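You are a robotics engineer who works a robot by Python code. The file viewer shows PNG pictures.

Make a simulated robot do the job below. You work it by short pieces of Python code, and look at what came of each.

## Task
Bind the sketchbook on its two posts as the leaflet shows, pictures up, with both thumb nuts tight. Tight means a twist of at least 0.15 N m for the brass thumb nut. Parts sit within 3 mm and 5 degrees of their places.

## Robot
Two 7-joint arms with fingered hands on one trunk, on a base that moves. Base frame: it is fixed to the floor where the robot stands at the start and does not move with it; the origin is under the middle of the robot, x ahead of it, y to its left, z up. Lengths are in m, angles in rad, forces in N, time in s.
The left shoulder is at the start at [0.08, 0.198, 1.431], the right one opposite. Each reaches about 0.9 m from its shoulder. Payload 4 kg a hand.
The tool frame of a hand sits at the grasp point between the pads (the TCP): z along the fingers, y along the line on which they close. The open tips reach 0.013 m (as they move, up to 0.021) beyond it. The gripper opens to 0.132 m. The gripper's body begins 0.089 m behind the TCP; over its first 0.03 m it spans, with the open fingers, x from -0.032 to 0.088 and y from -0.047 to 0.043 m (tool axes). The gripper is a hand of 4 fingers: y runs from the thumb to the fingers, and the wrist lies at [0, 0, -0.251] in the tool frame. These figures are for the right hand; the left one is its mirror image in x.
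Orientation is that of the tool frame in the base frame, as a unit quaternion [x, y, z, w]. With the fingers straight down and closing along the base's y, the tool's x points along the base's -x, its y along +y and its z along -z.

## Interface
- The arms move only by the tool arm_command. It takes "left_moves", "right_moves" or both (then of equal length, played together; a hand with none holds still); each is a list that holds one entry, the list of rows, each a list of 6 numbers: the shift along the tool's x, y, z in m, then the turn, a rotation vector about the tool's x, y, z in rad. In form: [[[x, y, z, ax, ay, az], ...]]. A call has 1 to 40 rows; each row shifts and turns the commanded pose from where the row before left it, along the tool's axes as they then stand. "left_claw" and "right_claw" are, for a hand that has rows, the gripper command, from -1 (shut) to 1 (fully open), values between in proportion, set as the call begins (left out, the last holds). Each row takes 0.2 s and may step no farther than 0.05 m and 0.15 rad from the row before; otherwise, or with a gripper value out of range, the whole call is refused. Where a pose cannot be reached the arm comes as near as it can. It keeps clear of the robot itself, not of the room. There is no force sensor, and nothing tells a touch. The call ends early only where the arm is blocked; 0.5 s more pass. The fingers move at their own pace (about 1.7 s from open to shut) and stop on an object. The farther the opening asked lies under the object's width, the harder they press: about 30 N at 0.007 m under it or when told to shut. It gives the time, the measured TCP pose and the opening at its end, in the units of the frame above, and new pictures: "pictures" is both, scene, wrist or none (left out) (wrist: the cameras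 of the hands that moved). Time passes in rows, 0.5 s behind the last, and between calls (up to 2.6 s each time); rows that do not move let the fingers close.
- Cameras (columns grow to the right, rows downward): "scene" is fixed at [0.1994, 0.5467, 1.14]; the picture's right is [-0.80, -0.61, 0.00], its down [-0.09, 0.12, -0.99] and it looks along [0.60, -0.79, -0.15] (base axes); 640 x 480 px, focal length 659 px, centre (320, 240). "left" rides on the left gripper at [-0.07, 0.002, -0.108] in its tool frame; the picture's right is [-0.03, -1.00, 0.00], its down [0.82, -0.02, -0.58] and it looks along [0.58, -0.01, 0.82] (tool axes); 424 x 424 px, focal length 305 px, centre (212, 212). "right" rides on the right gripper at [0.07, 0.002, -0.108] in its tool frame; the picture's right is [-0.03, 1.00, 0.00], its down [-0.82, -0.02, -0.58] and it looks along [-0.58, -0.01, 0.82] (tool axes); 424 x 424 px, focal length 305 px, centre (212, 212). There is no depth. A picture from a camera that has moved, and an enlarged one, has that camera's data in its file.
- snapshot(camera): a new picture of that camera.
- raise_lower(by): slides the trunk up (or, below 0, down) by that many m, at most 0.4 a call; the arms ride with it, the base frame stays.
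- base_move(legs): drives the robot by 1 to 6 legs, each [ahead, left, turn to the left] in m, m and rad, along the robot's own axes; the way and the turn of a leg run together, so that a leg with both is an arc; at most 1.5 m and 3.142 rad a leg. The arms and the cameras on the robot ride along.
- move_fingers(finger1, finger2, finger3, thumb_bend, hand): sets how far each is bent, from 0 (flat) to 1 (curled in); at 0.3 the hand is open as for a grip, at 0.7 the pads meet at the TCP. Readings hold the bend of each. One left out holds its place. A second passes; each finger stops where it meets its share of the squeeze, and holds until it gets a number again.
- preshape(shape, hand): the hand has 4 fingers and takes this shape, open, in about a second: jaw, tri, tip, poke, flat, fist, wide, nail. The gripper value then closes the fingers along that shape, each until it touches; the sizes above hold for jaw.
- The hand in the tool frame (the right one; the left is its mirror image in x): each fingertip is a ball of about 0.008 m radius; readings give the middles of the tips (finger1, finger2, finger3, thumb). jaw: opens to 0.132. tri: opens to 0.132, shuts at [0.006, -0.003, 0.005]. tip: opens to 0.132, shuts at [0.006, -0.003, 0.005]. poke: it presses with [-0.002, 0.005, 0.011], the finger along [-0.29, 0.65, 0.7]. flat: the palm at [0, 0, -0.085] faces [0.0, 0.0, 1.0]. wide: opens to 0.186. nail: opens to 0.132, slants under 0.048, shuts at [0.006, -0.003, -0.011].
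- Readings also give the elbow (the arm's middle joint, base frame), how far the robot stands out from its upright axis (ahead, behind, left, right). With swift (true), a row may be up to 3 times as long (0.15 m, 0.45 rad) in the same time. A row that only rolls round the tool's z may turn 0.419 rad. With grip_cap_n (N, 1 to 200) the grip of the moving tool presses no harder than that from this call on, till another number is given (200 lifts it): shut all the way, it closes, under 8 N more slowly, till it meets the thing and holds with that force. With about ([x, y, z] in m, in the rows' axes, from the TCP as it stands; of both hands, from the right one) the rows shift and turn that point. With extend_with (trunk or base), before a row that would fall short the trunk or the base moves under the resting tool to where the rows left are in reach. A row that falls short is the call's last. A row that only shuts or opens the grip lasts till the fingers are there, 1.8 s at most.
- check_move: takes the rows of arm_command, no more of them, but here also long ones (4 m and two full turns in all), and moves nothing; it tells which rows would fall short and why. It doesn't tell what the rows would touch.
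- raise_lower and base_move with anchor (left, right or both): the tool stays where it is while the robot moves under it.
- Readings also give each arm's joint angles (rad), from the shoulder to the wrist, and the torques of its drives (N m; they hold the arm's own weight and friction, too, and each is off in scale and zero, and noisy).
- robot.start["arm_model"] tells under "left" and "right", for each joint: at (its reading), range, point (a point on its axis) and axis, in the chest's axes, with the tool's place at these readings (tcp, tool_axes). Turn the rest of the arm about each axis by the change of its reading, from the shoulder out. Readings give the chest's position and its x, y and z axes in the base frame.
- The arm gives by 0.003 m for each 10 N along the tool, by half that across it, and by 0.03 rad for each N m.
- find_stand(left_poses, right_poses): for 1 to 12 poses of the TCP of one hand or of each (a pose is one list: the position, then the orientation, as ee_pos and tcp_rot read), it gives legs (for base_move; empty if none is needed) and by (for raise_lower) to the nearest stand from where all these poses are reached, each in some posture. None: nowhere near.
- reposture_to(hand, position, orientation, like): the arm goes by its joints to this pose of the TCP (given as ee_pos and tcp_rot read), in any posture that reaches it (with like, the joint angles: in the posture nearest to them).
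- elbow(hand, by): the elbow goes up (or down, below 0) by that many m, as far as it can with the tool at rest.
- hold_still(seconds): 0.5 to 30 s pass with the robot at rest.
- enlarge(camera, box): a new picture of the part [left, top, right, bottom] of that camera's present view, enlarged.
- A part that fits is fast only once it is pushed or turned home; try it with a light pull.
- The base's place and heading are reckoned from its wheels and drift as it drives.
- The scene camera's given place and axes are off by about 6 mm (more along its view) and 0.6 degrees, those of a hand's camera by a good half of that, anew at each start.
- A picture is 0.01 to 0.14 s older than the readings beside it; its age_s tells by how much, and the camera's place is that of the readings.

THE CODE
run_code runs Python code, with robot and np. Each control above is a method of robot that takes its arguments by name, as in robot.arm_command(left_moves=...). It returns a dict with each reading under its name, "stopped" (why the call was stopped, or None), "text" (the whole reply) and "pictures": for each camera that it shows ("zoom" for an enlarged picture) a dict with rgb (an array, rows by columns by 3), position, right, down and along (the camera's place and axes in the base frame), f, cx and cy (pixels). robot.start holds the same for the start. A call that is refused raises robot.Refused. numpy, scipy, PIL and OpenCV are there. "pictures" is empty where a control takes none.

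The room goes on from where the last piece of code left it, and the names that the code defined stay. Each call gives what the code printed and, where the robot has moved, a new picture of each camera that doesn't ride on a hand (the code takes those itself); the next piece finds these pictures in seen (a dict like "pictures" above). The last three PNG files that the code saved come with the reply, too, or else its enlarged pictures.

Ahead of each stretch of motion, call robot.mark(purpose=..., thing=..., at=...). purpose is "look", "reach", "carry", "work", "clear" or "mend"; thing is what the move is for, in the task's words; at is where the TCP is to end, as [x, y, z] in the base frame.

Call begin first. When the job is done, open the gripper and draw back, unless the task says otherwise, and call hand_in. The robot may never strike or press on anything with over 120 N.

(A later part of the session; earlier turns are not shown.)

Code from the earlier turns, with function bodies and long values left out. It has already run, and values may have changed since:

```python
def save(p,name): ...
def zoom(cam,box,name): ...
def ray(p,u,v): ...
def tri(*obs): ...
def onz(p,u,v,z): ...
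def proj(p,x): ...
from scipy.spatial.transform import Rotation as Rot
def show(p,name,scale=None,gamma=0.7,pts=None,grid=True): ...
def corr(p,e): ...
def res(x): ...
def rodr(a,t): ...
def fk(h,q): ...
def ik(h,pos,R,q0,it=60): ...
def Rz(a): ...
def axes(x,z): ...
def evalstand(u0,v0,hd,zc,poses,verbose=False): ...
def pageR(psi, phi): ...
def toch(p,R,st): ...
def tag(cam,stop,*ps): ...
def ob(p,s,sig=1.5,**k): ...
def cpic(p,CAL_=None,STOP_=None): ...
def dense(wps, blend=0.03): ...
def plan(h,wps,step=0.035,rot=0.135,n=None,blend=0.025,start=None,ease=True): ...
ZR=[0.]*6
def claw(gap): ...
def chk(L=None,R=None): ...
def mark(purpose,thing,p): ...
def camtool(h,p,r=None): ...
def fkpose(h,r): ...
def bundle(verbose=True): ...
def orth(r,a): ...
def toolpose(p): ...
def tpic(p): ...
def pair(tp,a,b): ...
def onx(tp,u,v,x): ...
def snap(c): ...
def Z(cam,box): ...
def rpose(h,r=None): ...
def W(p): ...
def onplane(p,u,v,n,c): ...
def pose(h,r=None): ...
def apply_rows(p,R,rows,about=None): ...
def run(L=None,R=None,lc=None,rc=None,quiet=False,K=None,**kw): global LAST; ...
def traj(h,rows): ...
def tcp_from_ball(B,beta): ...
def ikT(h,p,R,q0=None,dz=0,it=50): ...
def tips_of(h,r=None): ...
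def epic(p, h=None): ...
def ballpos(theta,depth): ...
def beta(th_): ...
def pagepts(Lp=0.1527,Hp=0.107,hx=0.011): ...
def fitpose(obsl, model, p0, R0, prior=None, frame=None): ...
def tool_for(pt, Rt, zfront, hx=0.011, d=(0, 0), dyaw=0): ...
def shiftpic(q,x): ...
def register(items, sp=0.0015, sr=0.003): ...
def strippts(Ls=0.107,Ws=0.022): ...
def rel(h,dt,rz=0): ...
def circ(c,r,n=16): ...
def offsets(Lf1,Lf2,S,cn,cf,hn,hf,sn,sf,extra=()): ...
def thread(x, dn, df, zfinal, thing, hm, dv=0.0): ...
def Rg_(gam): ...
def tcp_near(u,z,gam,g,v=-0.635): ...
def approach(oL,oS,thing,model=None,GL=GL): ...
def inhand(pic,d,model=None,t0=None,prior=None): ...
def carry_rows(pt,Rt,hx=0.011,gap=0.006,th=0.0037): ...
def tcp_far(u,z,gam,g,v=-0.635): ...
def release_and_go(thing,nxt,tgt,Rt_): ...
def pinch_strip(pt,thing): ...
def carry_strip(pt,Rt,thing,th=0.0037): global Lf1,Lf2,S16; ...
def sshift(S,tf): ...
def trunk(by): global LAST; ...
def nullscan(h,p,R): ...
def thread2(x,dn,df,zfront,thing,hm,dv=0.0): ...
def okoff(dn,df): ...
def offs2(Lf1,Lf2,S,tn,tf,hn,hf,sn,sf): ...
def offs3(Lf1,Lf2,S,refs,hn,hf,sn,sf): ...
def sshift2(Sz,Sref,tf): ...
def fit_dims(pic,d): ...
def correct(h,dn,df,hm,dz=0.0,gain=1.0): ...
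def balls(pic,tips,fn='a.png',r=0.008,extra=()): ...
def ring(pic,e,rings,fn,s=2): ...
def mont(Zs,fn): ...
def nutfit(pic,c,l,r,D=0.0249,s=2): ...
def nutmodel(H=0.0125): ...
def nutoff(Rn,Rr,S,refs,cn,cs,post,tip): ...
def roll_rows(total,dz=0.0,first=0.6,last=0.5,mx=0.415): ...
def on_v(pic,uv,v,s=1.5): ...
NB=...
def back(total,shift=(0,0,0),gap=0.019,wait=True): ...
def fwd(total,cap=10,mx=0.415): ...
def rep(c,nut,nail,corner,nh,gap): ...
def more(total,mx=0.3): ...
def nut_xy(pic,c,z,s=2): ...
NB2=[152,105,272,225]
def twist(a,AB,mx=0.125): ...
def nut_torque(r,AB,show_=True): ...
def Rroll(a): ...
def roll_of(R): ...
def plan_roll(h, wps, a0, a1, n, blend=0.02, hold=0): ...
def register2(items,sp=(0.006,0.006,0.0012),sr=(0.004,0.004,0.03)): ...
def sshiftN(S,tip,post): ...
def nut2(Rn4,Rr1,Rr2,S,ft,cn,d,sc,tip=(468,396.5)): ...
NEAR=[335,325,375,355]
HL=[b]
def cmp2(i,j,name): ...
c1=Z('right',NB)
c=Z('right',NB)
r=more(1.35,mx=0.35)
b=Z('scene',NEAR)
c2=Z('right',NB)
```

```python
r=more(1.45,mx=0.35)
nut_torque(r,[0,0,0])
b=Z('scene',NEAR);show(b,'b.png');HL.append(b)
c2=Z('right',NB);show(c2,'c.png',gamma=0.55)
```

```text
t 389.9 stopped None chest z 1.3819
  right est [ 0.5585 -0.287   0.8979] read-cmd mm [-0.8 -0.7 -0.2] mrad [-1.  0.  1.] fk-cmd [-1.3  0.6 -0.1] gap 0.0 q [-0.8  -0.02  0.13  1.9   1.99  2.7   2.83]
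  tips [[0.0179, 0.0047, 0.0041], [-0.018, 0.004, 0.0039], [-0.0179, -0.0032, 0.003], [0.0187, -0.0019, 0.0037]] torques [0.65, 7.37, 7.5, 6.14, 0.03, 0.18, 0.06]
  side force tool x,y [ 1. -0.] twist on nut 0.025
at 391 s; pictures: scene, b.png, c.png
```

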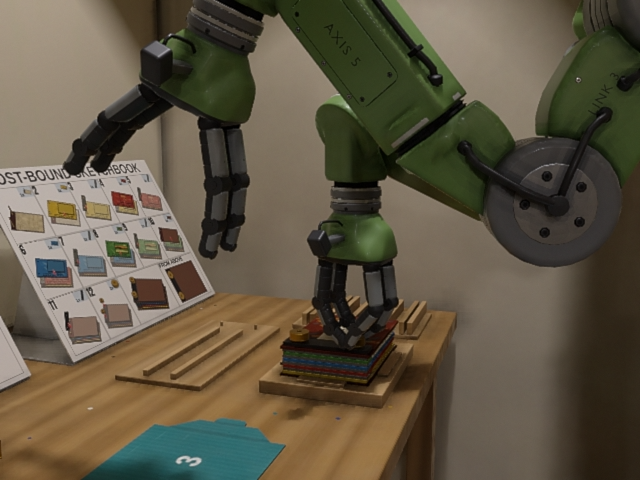

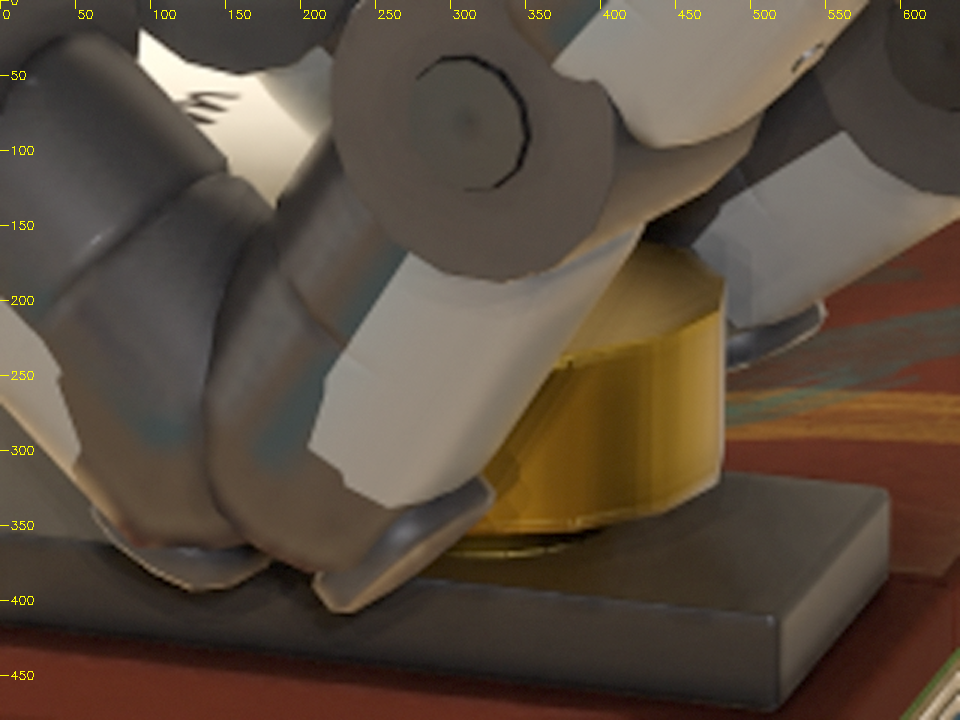

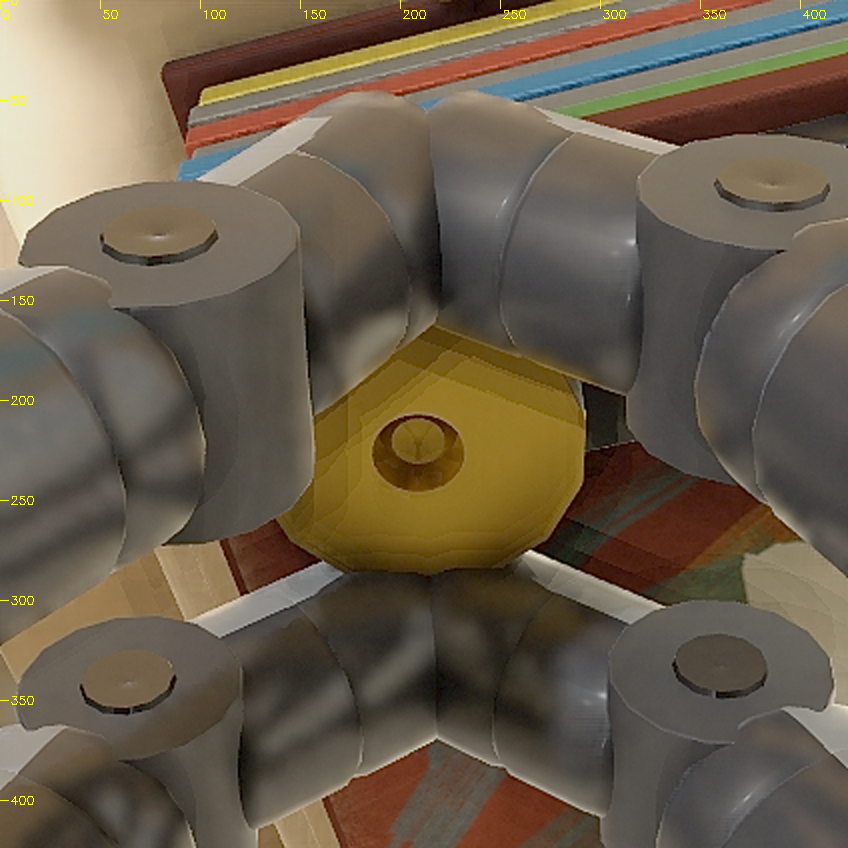

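```python
p0,R0=pose('right');NUT=np.array([0.5589,-0.2868,0])
tot=-12*2*np.pi/14
rr=roll_rows(tot,0,first=0.7,last=0.45,mx=0.41);A=np.r_[0,np.cumsum([x[5] for x in rr])];n=len(rr)
sx=np.zeros(n+1);sx[-4:]=[0.15,0.45,0.8,1.0]
Rs=[R0@Rot.from_rotvec([0,0,a]).as_matrix() for a in A]
P=[]
for s,Rm in zip(sx,Rs):
    base=p0*(1-s)+np.r_[NUT[:2],0.8972]*s
    P.append(base-Rm@np.array([0.0183*s,0,0]))
rows=[list(map(float,np.r_[Rs[i].T@(P[i+1]-P[i]),0,0,A[i+1]-A[i]])) for i in range(n)]
print(np.round(rows,4),P[-1])
mark('reach','second thumb nut',P[-1])
r=run(None,[ZR]+rows,rc=claw(0.036),swift=True)
print(r['right_fingertips'],r['right_joint torques'])
b=Z('scene',[315,305,395,365]);show(b,'b.png')
c=Z('right',NB2);show(c,'c.png',gamma=0.55)
```

```text
[[ 0.      0.      0.      0.      0.     -0.2867]
 [ 0.      0.      0.      0.      0.     -0.4096]
 [ 0.      0.      0.      0.      0.     -0.4096]
 [ 0.      0.      0.      0.      0.     -0.4096]
 [ 0.      0.      0.      0.      0.     -0.4096]
 [ 0.      0.      0.      0.      0.     -0.4096]
 [ 0.      0.      0.      0.      0.     -0.4096]
 [ 0.      0.      0.      0.      0.     -0.4096]
 [ 0.      0.      0.      0.      0.     -0.4096]
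 [ 0.      0.      0.      0.      0.     -0.4096]
 [-0.0025  0.001   0.0001  0.      0.     -0.4096]
 [-0.0048  0.0032  0.0002  0.      0.     -0.4096]
 [-0.0051  0.0057  0.0002  0.      0.     -0.4096]
 [-0.0033  0.0033  0.0001  0.      0.     -0.1843]] [ 0.5422 -0.2944  0.8972]
t 395.3 stopped None chest z 1.3819
  right est [ 0.5425 -0.2944  0.897 ] read-cmd mm [ 1.1 -0.1 -1. ] mrad [ 0. -3.  7.] fk-cmd [-0.3  0.6  0.4] gap 0.0373 q [-0.81 -0.53  0.98  1.39  2.28  2.33 -2.26]
[[0.0174, 0.026, 0.0052], [-0.0183, 0.0257, 0.005], [-0.0181, -0.0262, 0.0046], [0.0188, -0.0262, 0.0051]] [0.64, 5.68, 9.49, 6.66, -0.13, -0.02, 0.05]
at 395 s; pictures: scene, b.png, c.png
```

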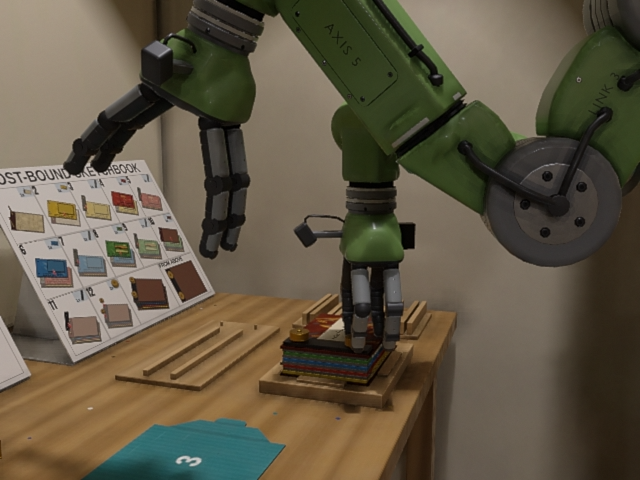

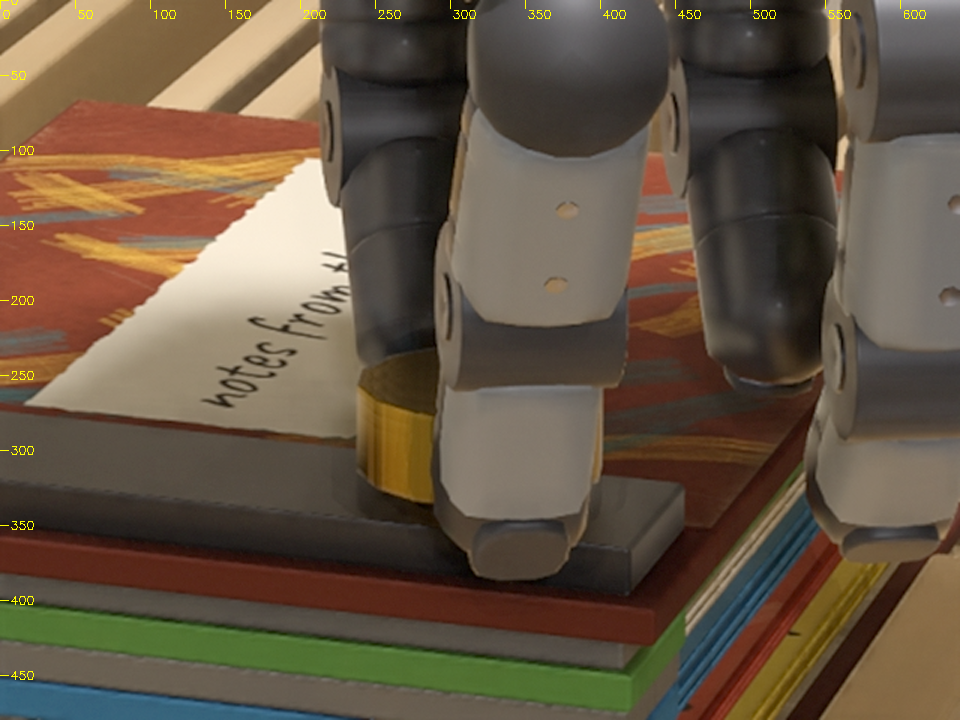

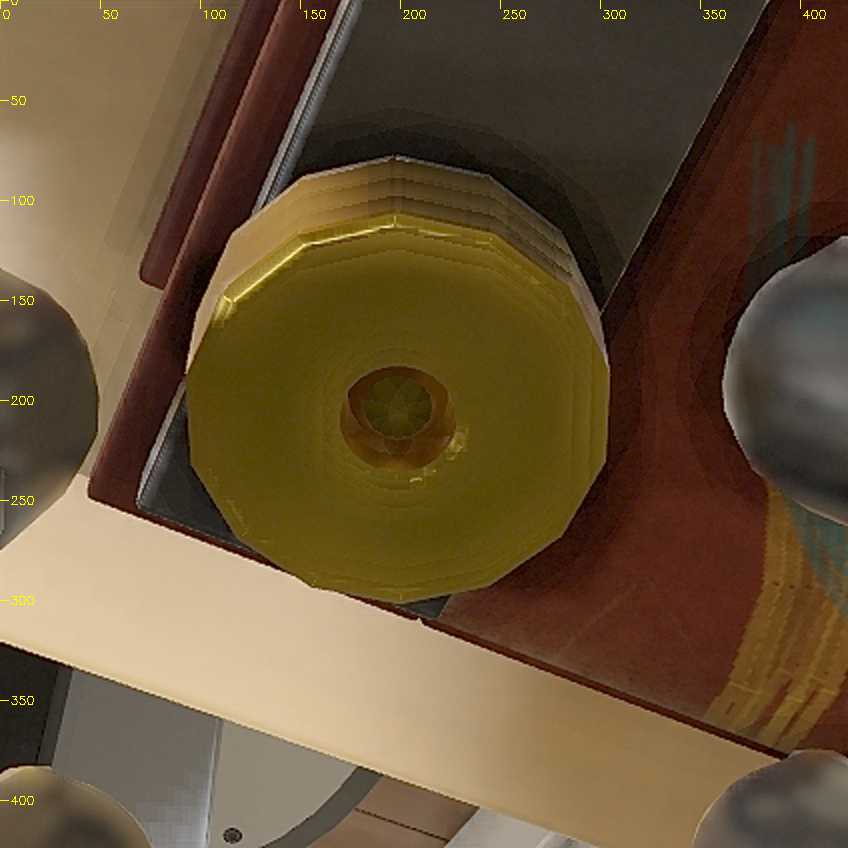

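```python
nutfit(c,(398,417),(188,420),(608,414),D=0.0241)
mark('work','second thumb nut',pose('right')[0])
r=run(None,[[0,-0.0007,0,0,0,0],ZR,ZR],rc=claw(0.012),grip_cap_n=14)
print(r['right_fingertips'],r['right_joint torques'])
AB=[0.0187,0,0]
c0=Z('right',NB2);show(c0,'a.png',gamma=0.55)
r=twist(0.67,AB);nut_torque(r,AB)
b=Z('scene',[270,305,390,395]);show(b,'b.png')
c=Z('right',NB2);show(c,'c.png',gamma=0.55)
```

```text
nut top in tool [ 0.0178 -0.0007  0.003 ] mid of rim [ 0.0178 -0.0007  0.003 ]
t 396.6 stopped None chest z 1.3819
  right est [ 0.5423 -0.2935  0.8968] read-cmd mm [ 0.5  0.9 -0.9] mrad [ 2. -0.  1.] fk-cmd [-0.1  1.6  0.5] gap 0.0185 q [-0.81 -0.52  0.98  1.39  2.28  2.33 -2.26]
[[0.0176, 0.0184, 0.0046], [-0.018, 0.0062, 0.0003], [-0.0178, -0.0063, -0.0002], [0.019, -0.0167, 0.0051]] [0.09, 5.15, 9.44, 6.39, -0.03, 0.24, 0.06]
t 398.8 stopped None chest z 1.3825
  right est [ 0.5411 -0.2813  0.8967] read-cmd mm [-0.2 -0.2 -0.1] mrad [-5. -0. -3.] fk-cmd [-0.4 -0.4  0.9] gap 0.0167 q [-0.85 -0.44  0.87  1.45  2.23  2.39 -1.59]
  tips [[0.0176, 0.0184, 0.0046], [-0.0177, 0.0059, 0.0015], [-0.0176, -0.0069, 0.0012], [0.0187, -0.0155, 0.0051]] torques [-0.83, 5.32, 8.39, 6.04, 0.49, 0.78, 0.06]
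  side force tool x,y [-3.  -0.3] twist on nut 0.03
at 399 s; pictures: scene, a.png, b.png, c.png
```

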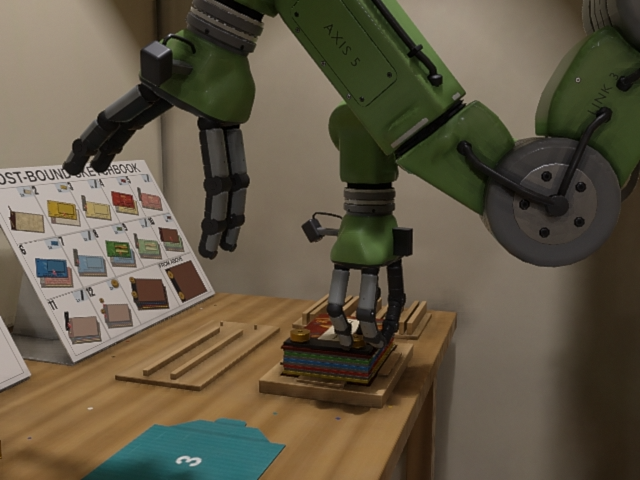

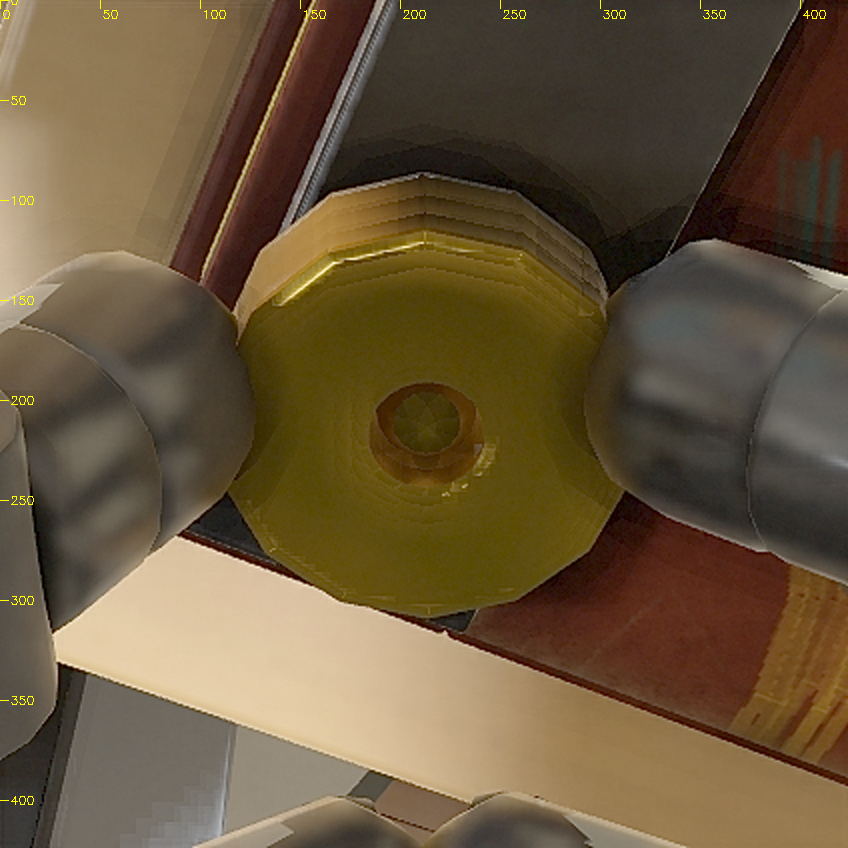

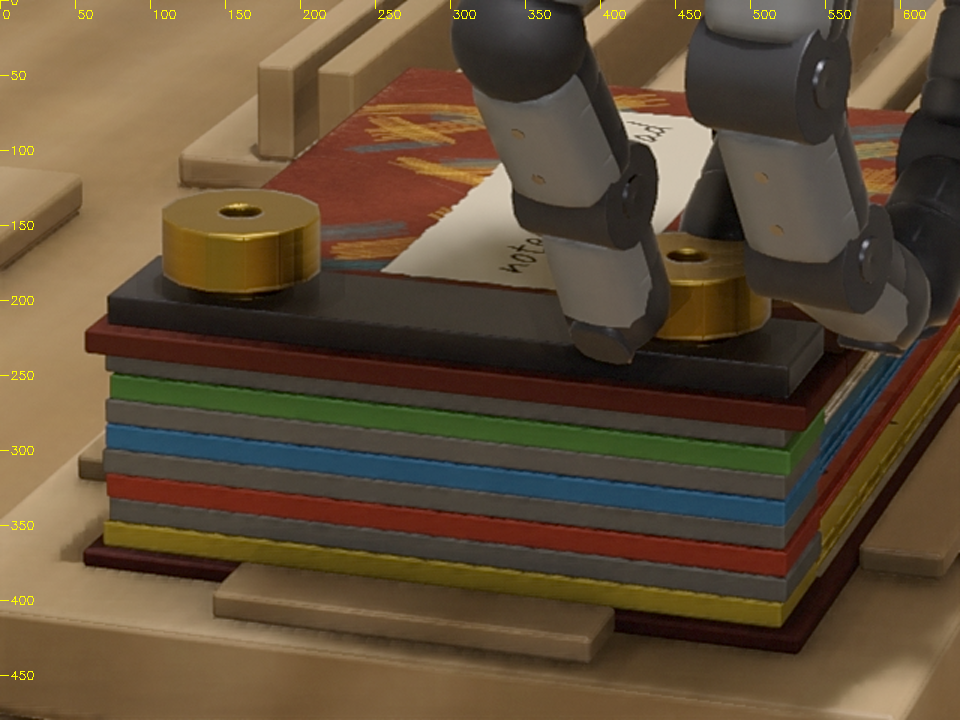

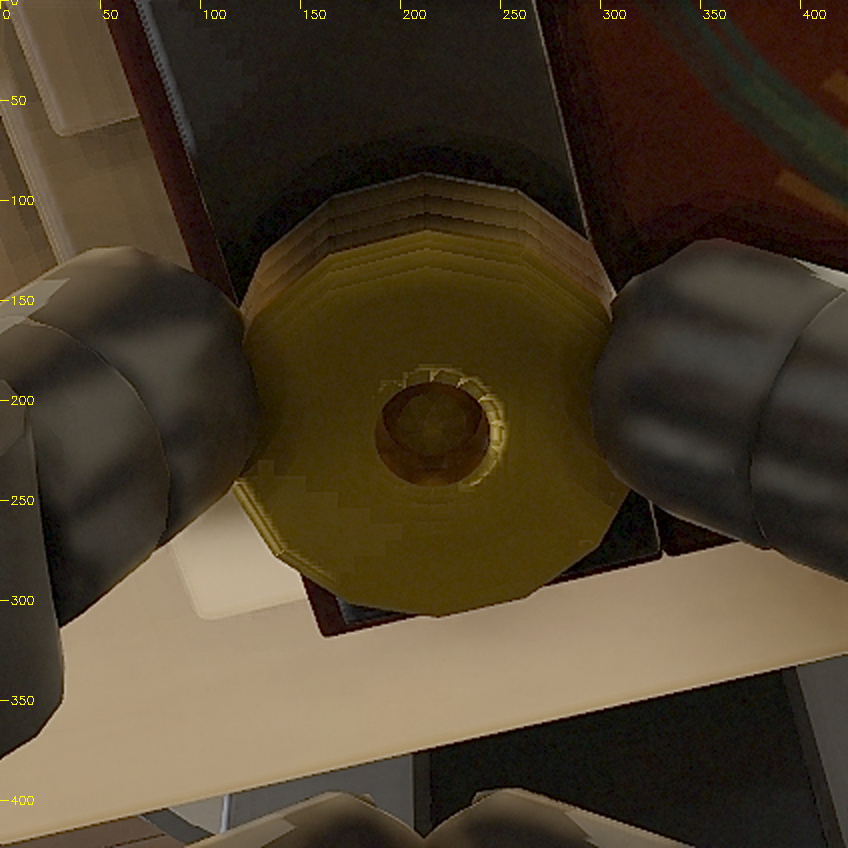

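```python
AB=[0.0175,0.0005,0]
r=twist(1.1,AB,mx=0.14);nut_torque(r,AB)
b=Z('scene',[270,305,390,395]);show(b,'b.png')
c=Z('right',NB2);show(c,'c.png',gamma=0.55)
```

```text
t 401.1 stopped None chest z 1.3815
  right est [ 0.5545 -0.2698  0.8968] read-cmd mm [-0.2 -3.7  0.3] mrad [-3. -3.  1.] fk-cmd [-1.7 -1.4  0.2] gap 0.0167 q [-0.85 -0.29  0.68  1.52  2.17  2.48 -0.55]
  tips [[0.0178, 0.0174, 0.005], [-0.0177, 0.0059, 0.0015], [-0.0176, -0.0069, 0.0012], [0.0183, -0.0162, 0.0045]] torques [-1.57, 8.69, 10.32, 6.82, 1.27, 0.76, 0.17]
  side force tool x,y [-7.  -1.1] twist on nut 0.152
at 401 s; pictures: scene, b.png, c.png
```

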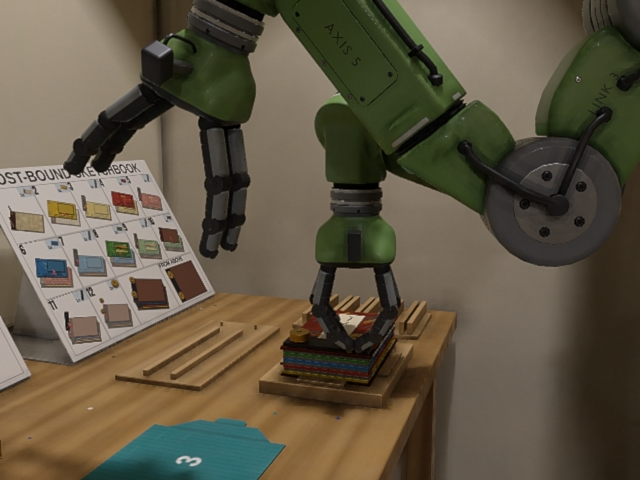

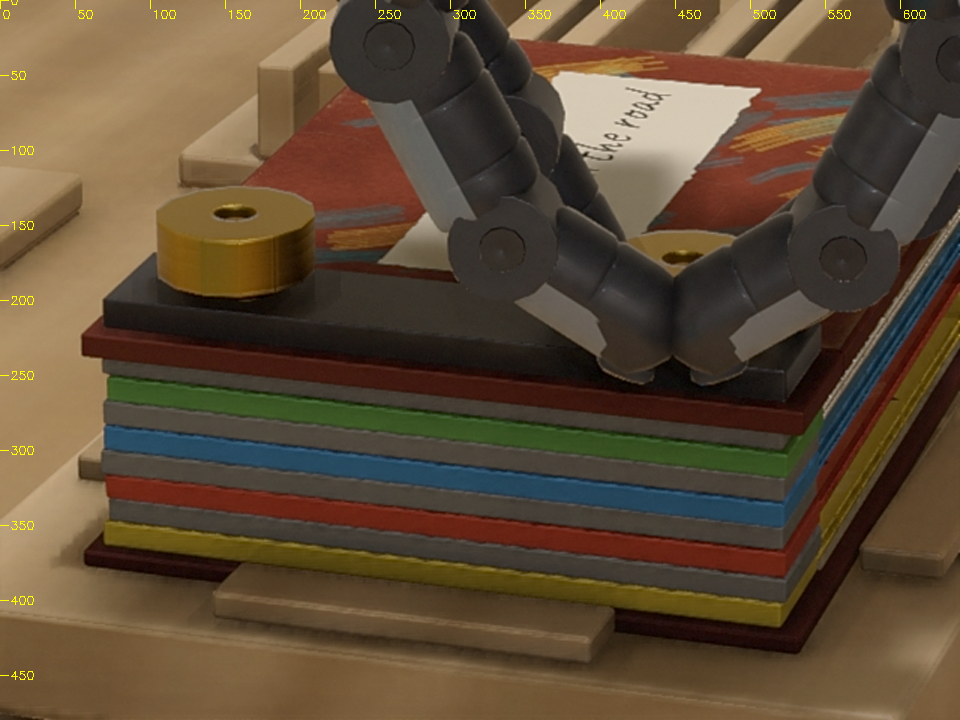

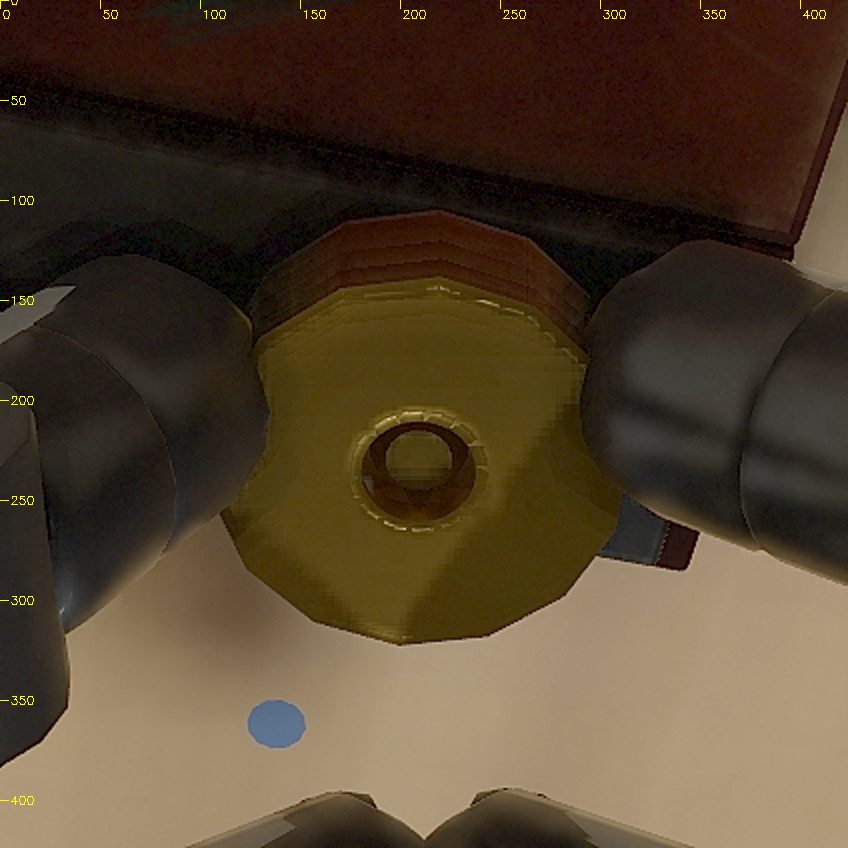

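```python
n=nutfit(c,(418,470),(208,470),(628,470),D=0.0243)
mark('mend','second thumb nut',pose('right')[0])
r=run(None,[[0.0013,0,0,0,0,0],[0.0013,0,0,0,0,0]])
nut_torque(r,[0.0142,0,0])
b=Z('scene',[270,305,390,395]);show(b,'a.png')
c=Z('right',NB2);show(c,'c.png',gamma=0.55)
```

```text
nut top in tool [0.0148 0.0003 0.0022] mid of rim [0.0148 0.0003 0.0022]
t 402.0 stopped None chest z 1.382
  right est [ 0.5549 -0.2724  0.8966] read-cmd mm [-0.5 -0.1 -0.8] mrad [-2. -2. -2.] fk-cmd [-0.5  1.   1.3] gap 0.0166 q [-0.85 -0.29  0.68  1.53  2.17  2.48 -0.55]
  side force tool x,y [-3.8 -1.1] twist on nut 0.13
at 402 s; pictures: scene, a.png, c.png
```

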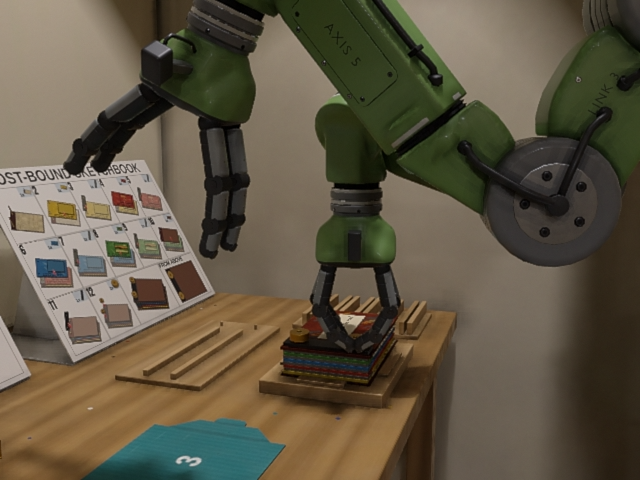

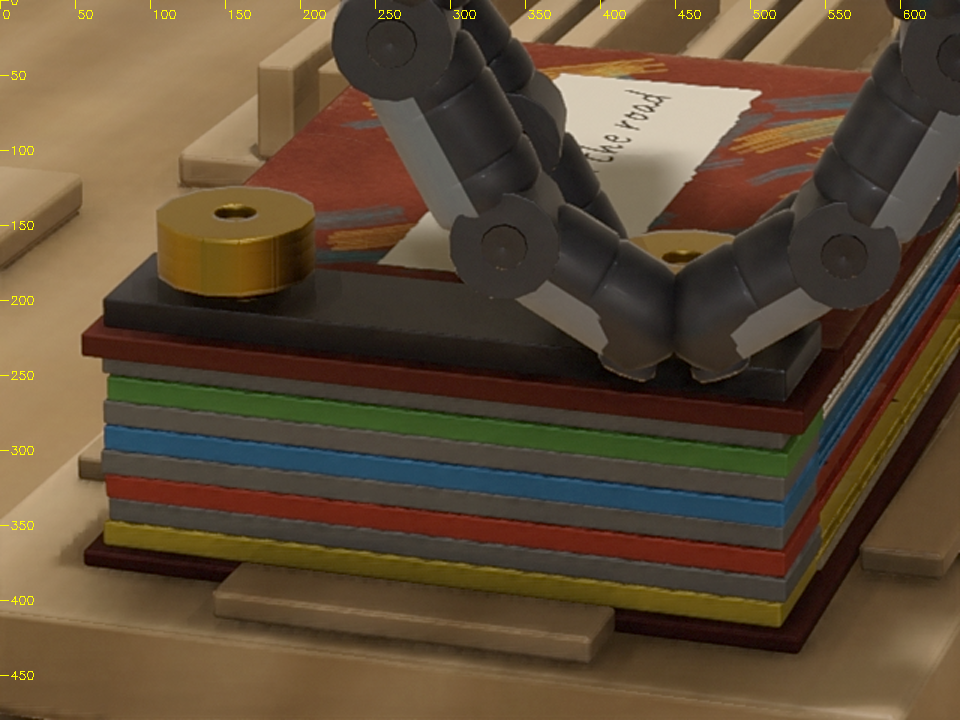

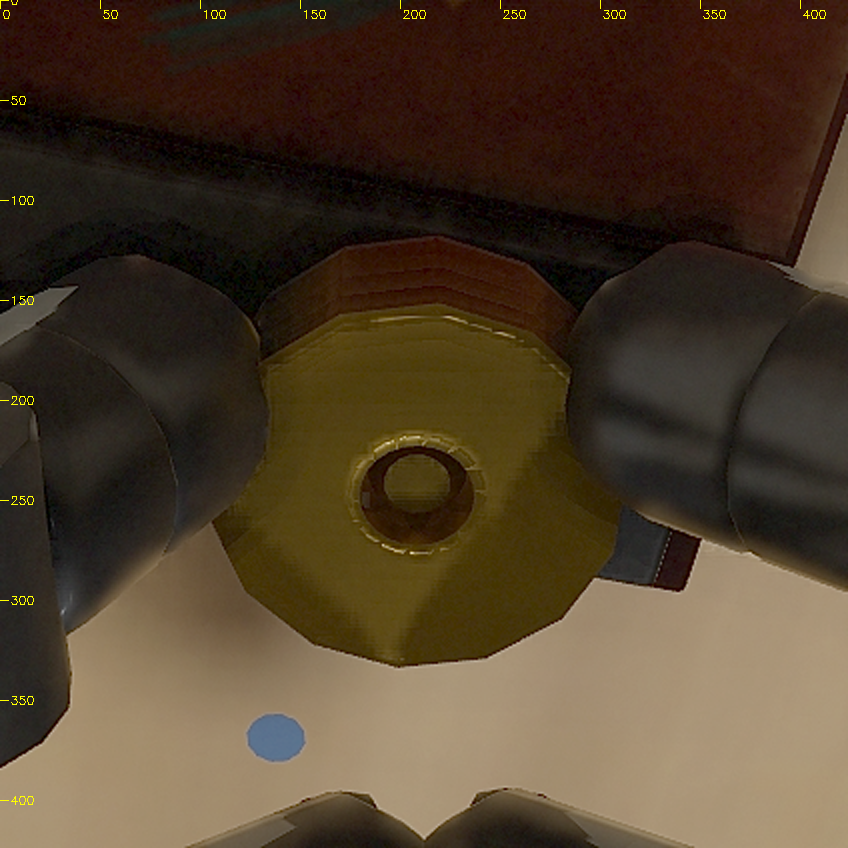

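```python
rows=[ZR,ZR,[-0.0015,0,0,0,0,0.04],[-0.0017,0,0,0,0,0.05]]
r=run(None,rows,rc=claw(0.034),about=[0.0155,0,0])
print(r['right_fingertips'],r['right_joint torques'])
b=Z('scene',[270,305,390,395]);show(b,'a.png')
c=Z('right',NB2);show(c,'c.png',gamma=0.55)
```

```text
t 404.0 stopped None chest z 1.3822
  right est [ 0.5557 -0.269   0.8967] read-cmd mm [0.2 0.1 0.6] mrad [-3.  3.  3.] fk-cmd [-1.8  1.6  0.5] gap 0.034 q [-0.85 -0.27  0.66  1.52  2.17  2.48 -0.47]
[[0.0178, 0.0256, 0.0054], [-0.0177, 0.025, 0.0048], [-0.0184, -0.0252, 0.0049], [0.0182, -0.0256, 0.005]] [0.1, 6.72, 9.1, 6.55, -0.14, 0.03, 0.07]
at 404 s; pictures: scene, a.png, c.png
```

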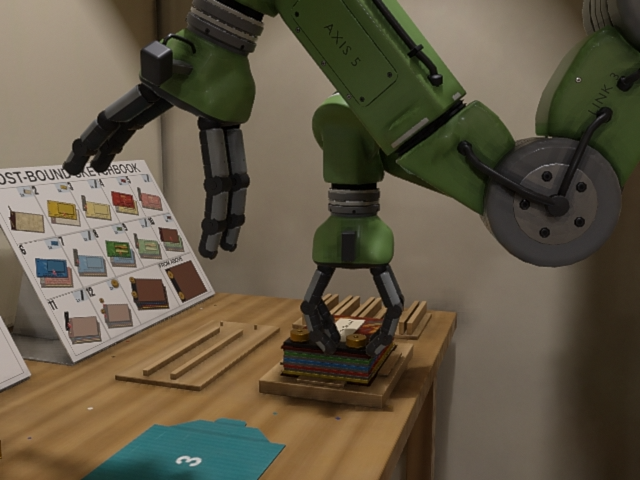

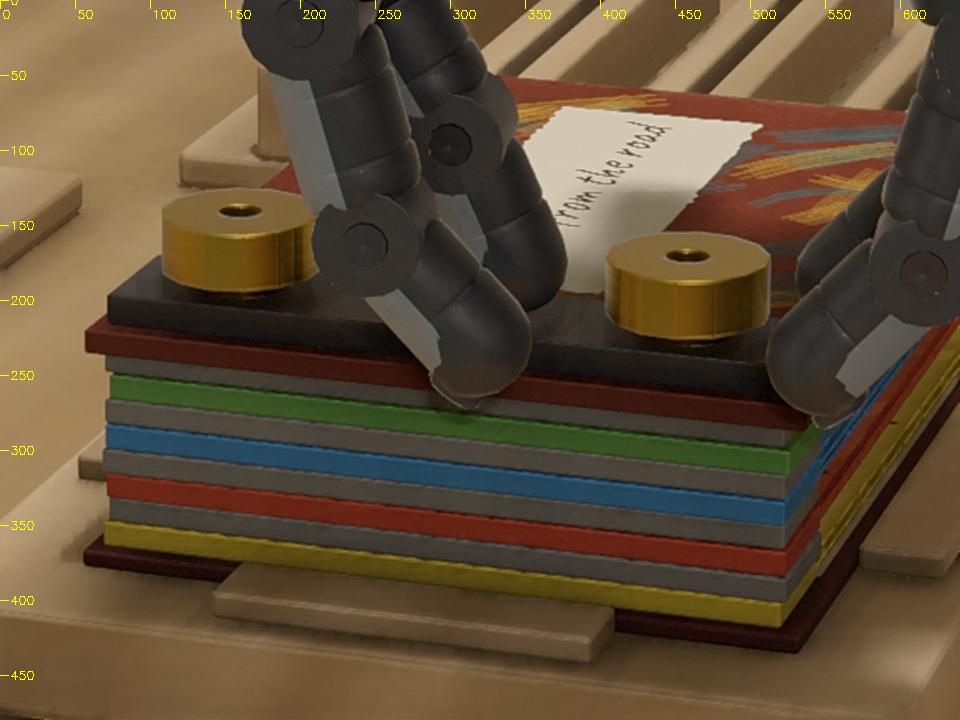

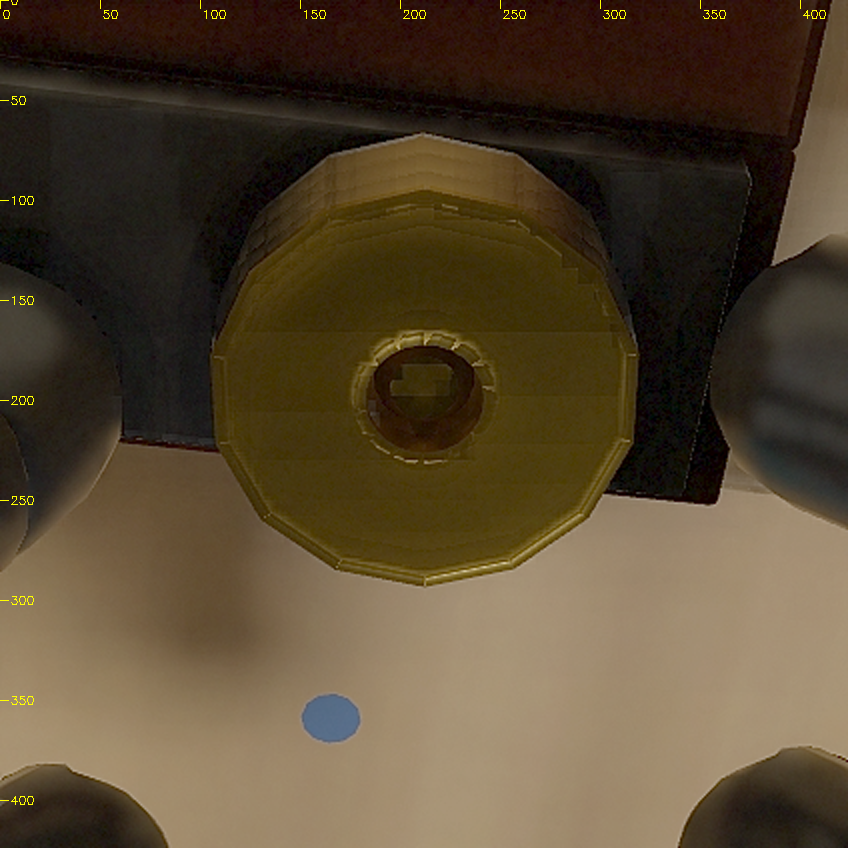

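```python
n=nutfit(c,(425,398),(212,398),(637,398),D=0.0241)
mark('work','second thumb nut',pose('right')[0])
r=run(None,[[0,0.0004,0,0,0,0],ZR,ZR],rc=claw(0.012),grip_cap_n=18)
print(r['right_fingertips'],r['right_joint torques'])
AB=[0.0190,0,0]
c0=Z('right',NB2);show(c0,'a.png',gamma=0.55)
r=twist(0.62,AB);nut_torque(r,AB)
b=Z('scene',[270,305,390,395]);show(b,'b.png')
c=Z('right',NB2);show(c,'c.png',gamma=0.55)
```

```text
nut top in tool [0.0193 0.0009 0.0024] mid of rim [0.0193 0.0008 0.0024]
t 405.8 stopped None chest z 1.3822
  right est [ 0.5554 -0.2689  0.8968] read-cmd mm [0.5 0.5 0.5] mrad [-1.  4.  4.] fk-cmd [-1.4  1.5  0.4] gap 0.0181 q [-0.85 -0.27  0.66  1.52  2.17  2.48 -0.47]
[[0.0179, 0.0177, 0.0039], [-0.0182, 0.005, 0.0002], [-0.0178, -0.0051, 0.0012], [0.0185, -0.0166, 0.0031]] [-0.71, 8.72, 10.75, 7.06, 0.26, 0.37, -0.02]
t 407.4 stopped None chest z 1.3817
  right est [ 0.5671 -0.2707  0.897 ] read-cmd mm [0.9 0.5 0.5] mrad [9. 1. 3.] fk-cmd [1.1 1.1 1.3] gap 0.0178 q [-0.82 -0.19  0.56  1.57  2.15  2.52  0.1 ]
  tips [[0.0179, 0.0177, 0.0039], [-0.0182, 0.005, 0.0002], [-0.0178, -0.0051, 0.0012], [0.0165, -0.0165, 0.0048]] torques [-0.69, 7.93, 10.14, 7.31, 0.17, 0.74, 0.27]
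  side force tool x,y [1.1 2.3] twist on nut 0.192
at 407 s; pictures: scene, a.png, b.png, c.png
```

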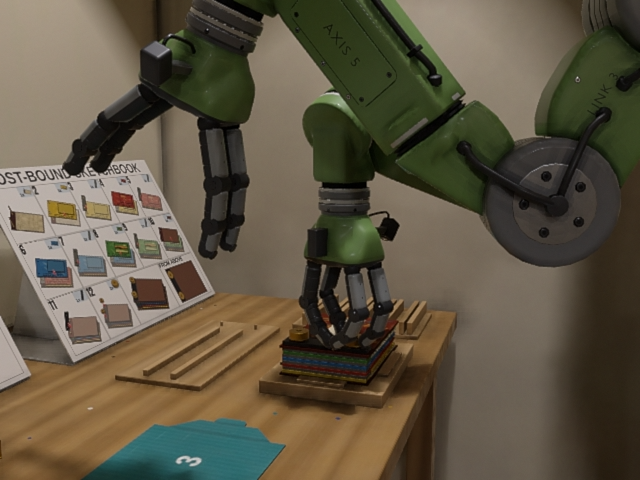

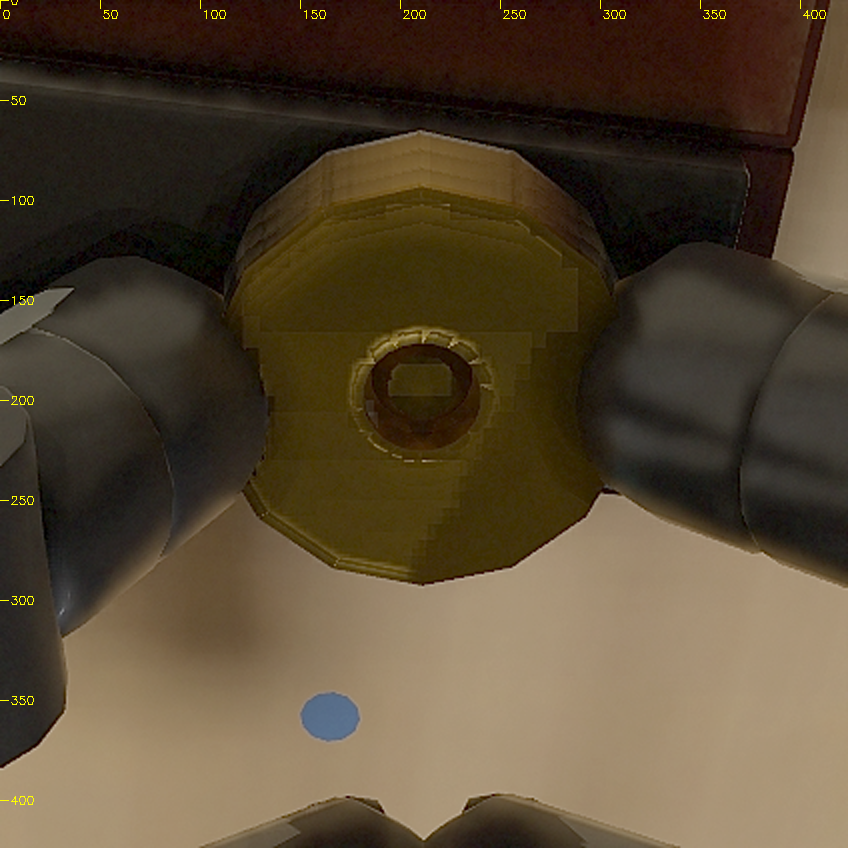

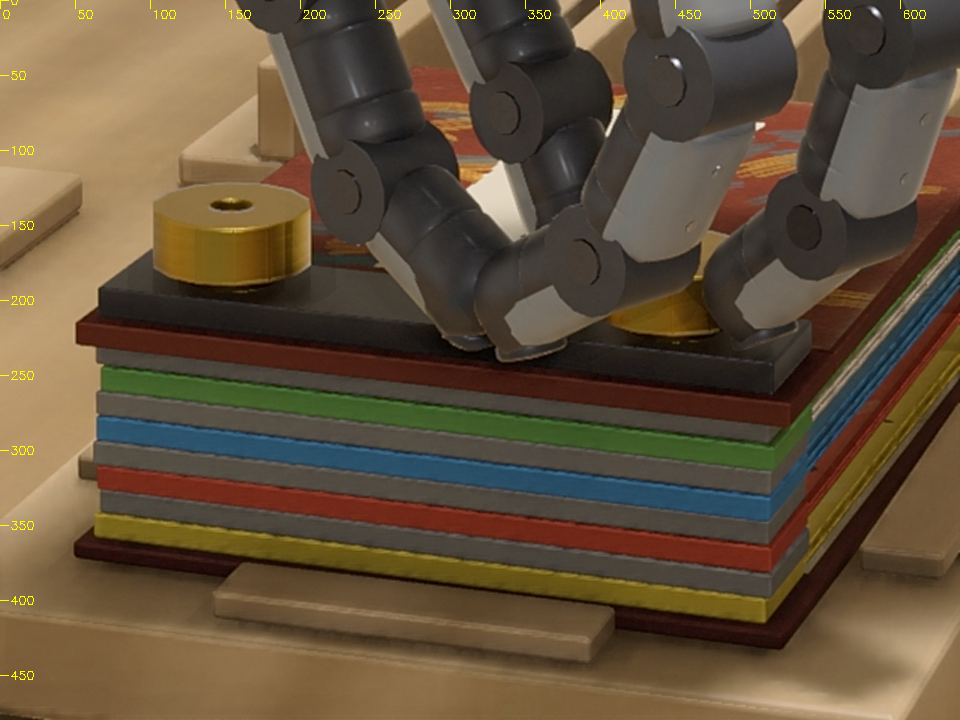

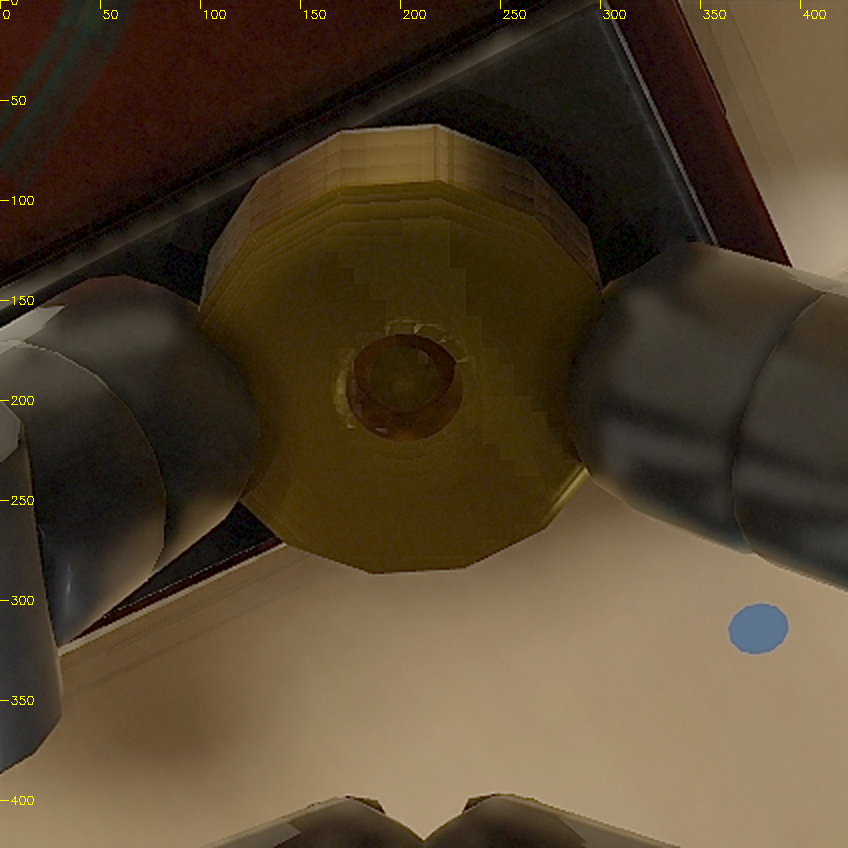

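```python
AB=[0.0200,-0.0003,0]
r=twist(0.4,AB,mx=0.11);nut_torque(r,AB)
b=Z('scene',[270,305,390,395]);show(b,'b.png')
c=Z('right',NB2);show(c,'c.png',gamma=0.55)
```

```text
t 408.9 stopped None chest z 1.3827
  right est [ 0.5739 -0.2748  0.8974] read-cmd mm [2.2 3.4 1.7] mrad [ 6. -6.  6.] fk-cmd [0.3 3.  2.4] gap 0.0167 q [-0.81 -0.16  0.49  1.61  2.13  2.53  0.46]
  tips [[0.018, 0.0153, 0.0044], [-0.0182, 0.005, 0.0002], [-0.0178, -0.0051, 0.0012], [0.017, -0.0154, 0.0043]] torques [0.22, 5.57, 7.5, 5.38, -0.21, 0.8, 0.17]
  side force tool x,y [5.7 0.3] twist on nut 0.126
at 409 s; pictures: scene, b.png, c.png
```

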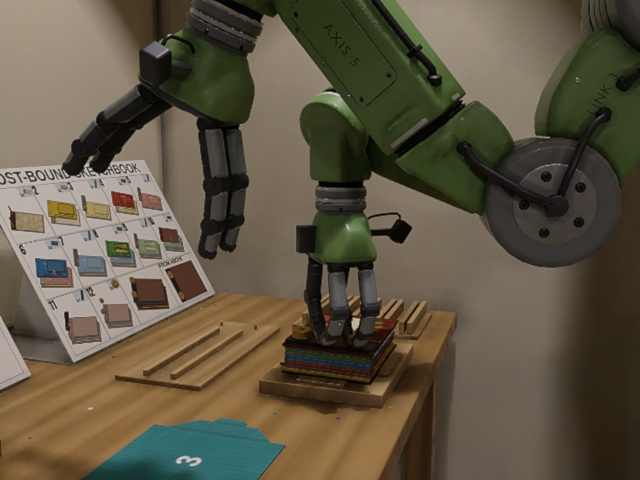

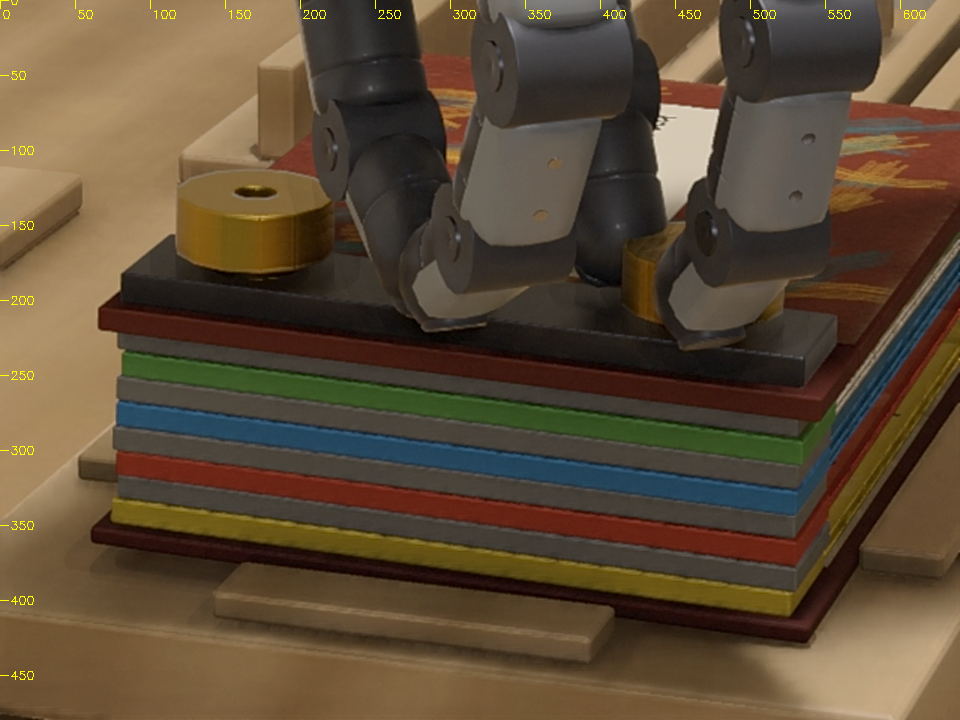

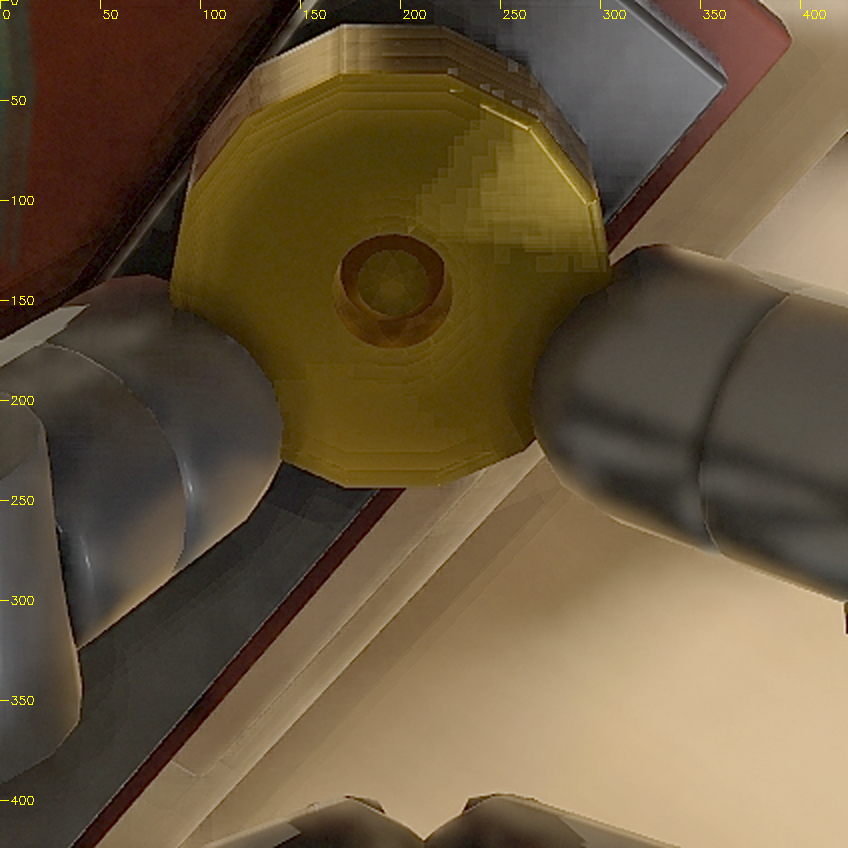

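```python
n=nutfit(c,(393,290),(172,305),(610,275),D=0.0246)
mark('mend','second thumb nut',pose('right')[0])
rows=[ZR,ZR,[0.001,-0.0003,0,0,0,-0.09],[0.002,-0.0004,0,0,0,-0.13],[0.0015,-0.0003,0,0,0,-0.10]]
r=run(None,rows,rc=claw(0.034),about=[0.0185,0,0])
print(r['right_fingertips'],r['right_joint torques'])
b=Z('scene',[270,305,390,395]);show(b,'a.png')
c=Z('right',NB2);show(c,'c.png',gamma=0.55)
```

```text
nut top in tool [ 0.0249 -0.0008  0.0045] mid of rim [ 0.0249 -0.0009  0.0045]
t 411.1 stopped None chest z 1.3824
  right est [ 0.5667 -0.2748  0.8974] read-cmd mm [-1.5  0.1  0.2] mrad [-2.  4. -1.] fk-cmd [-2.3  1.6  0.8] gap 0.0348 q [-0.82 -0.2   0.55  1.59  2.14  2.53  0.17]
[[0.0181, 0.0248, 0.005], [-0.0179, 0.0256, 0.0059], [-0.0191, -0.0249, 0.0055], [0.0185, -0.0254, 0.0051]] [-0.3, 7.11, 9.21, 6.32, -0.2, 0.19, 0.02]
at 411 s; pictures: scene, a.png, c.png
```

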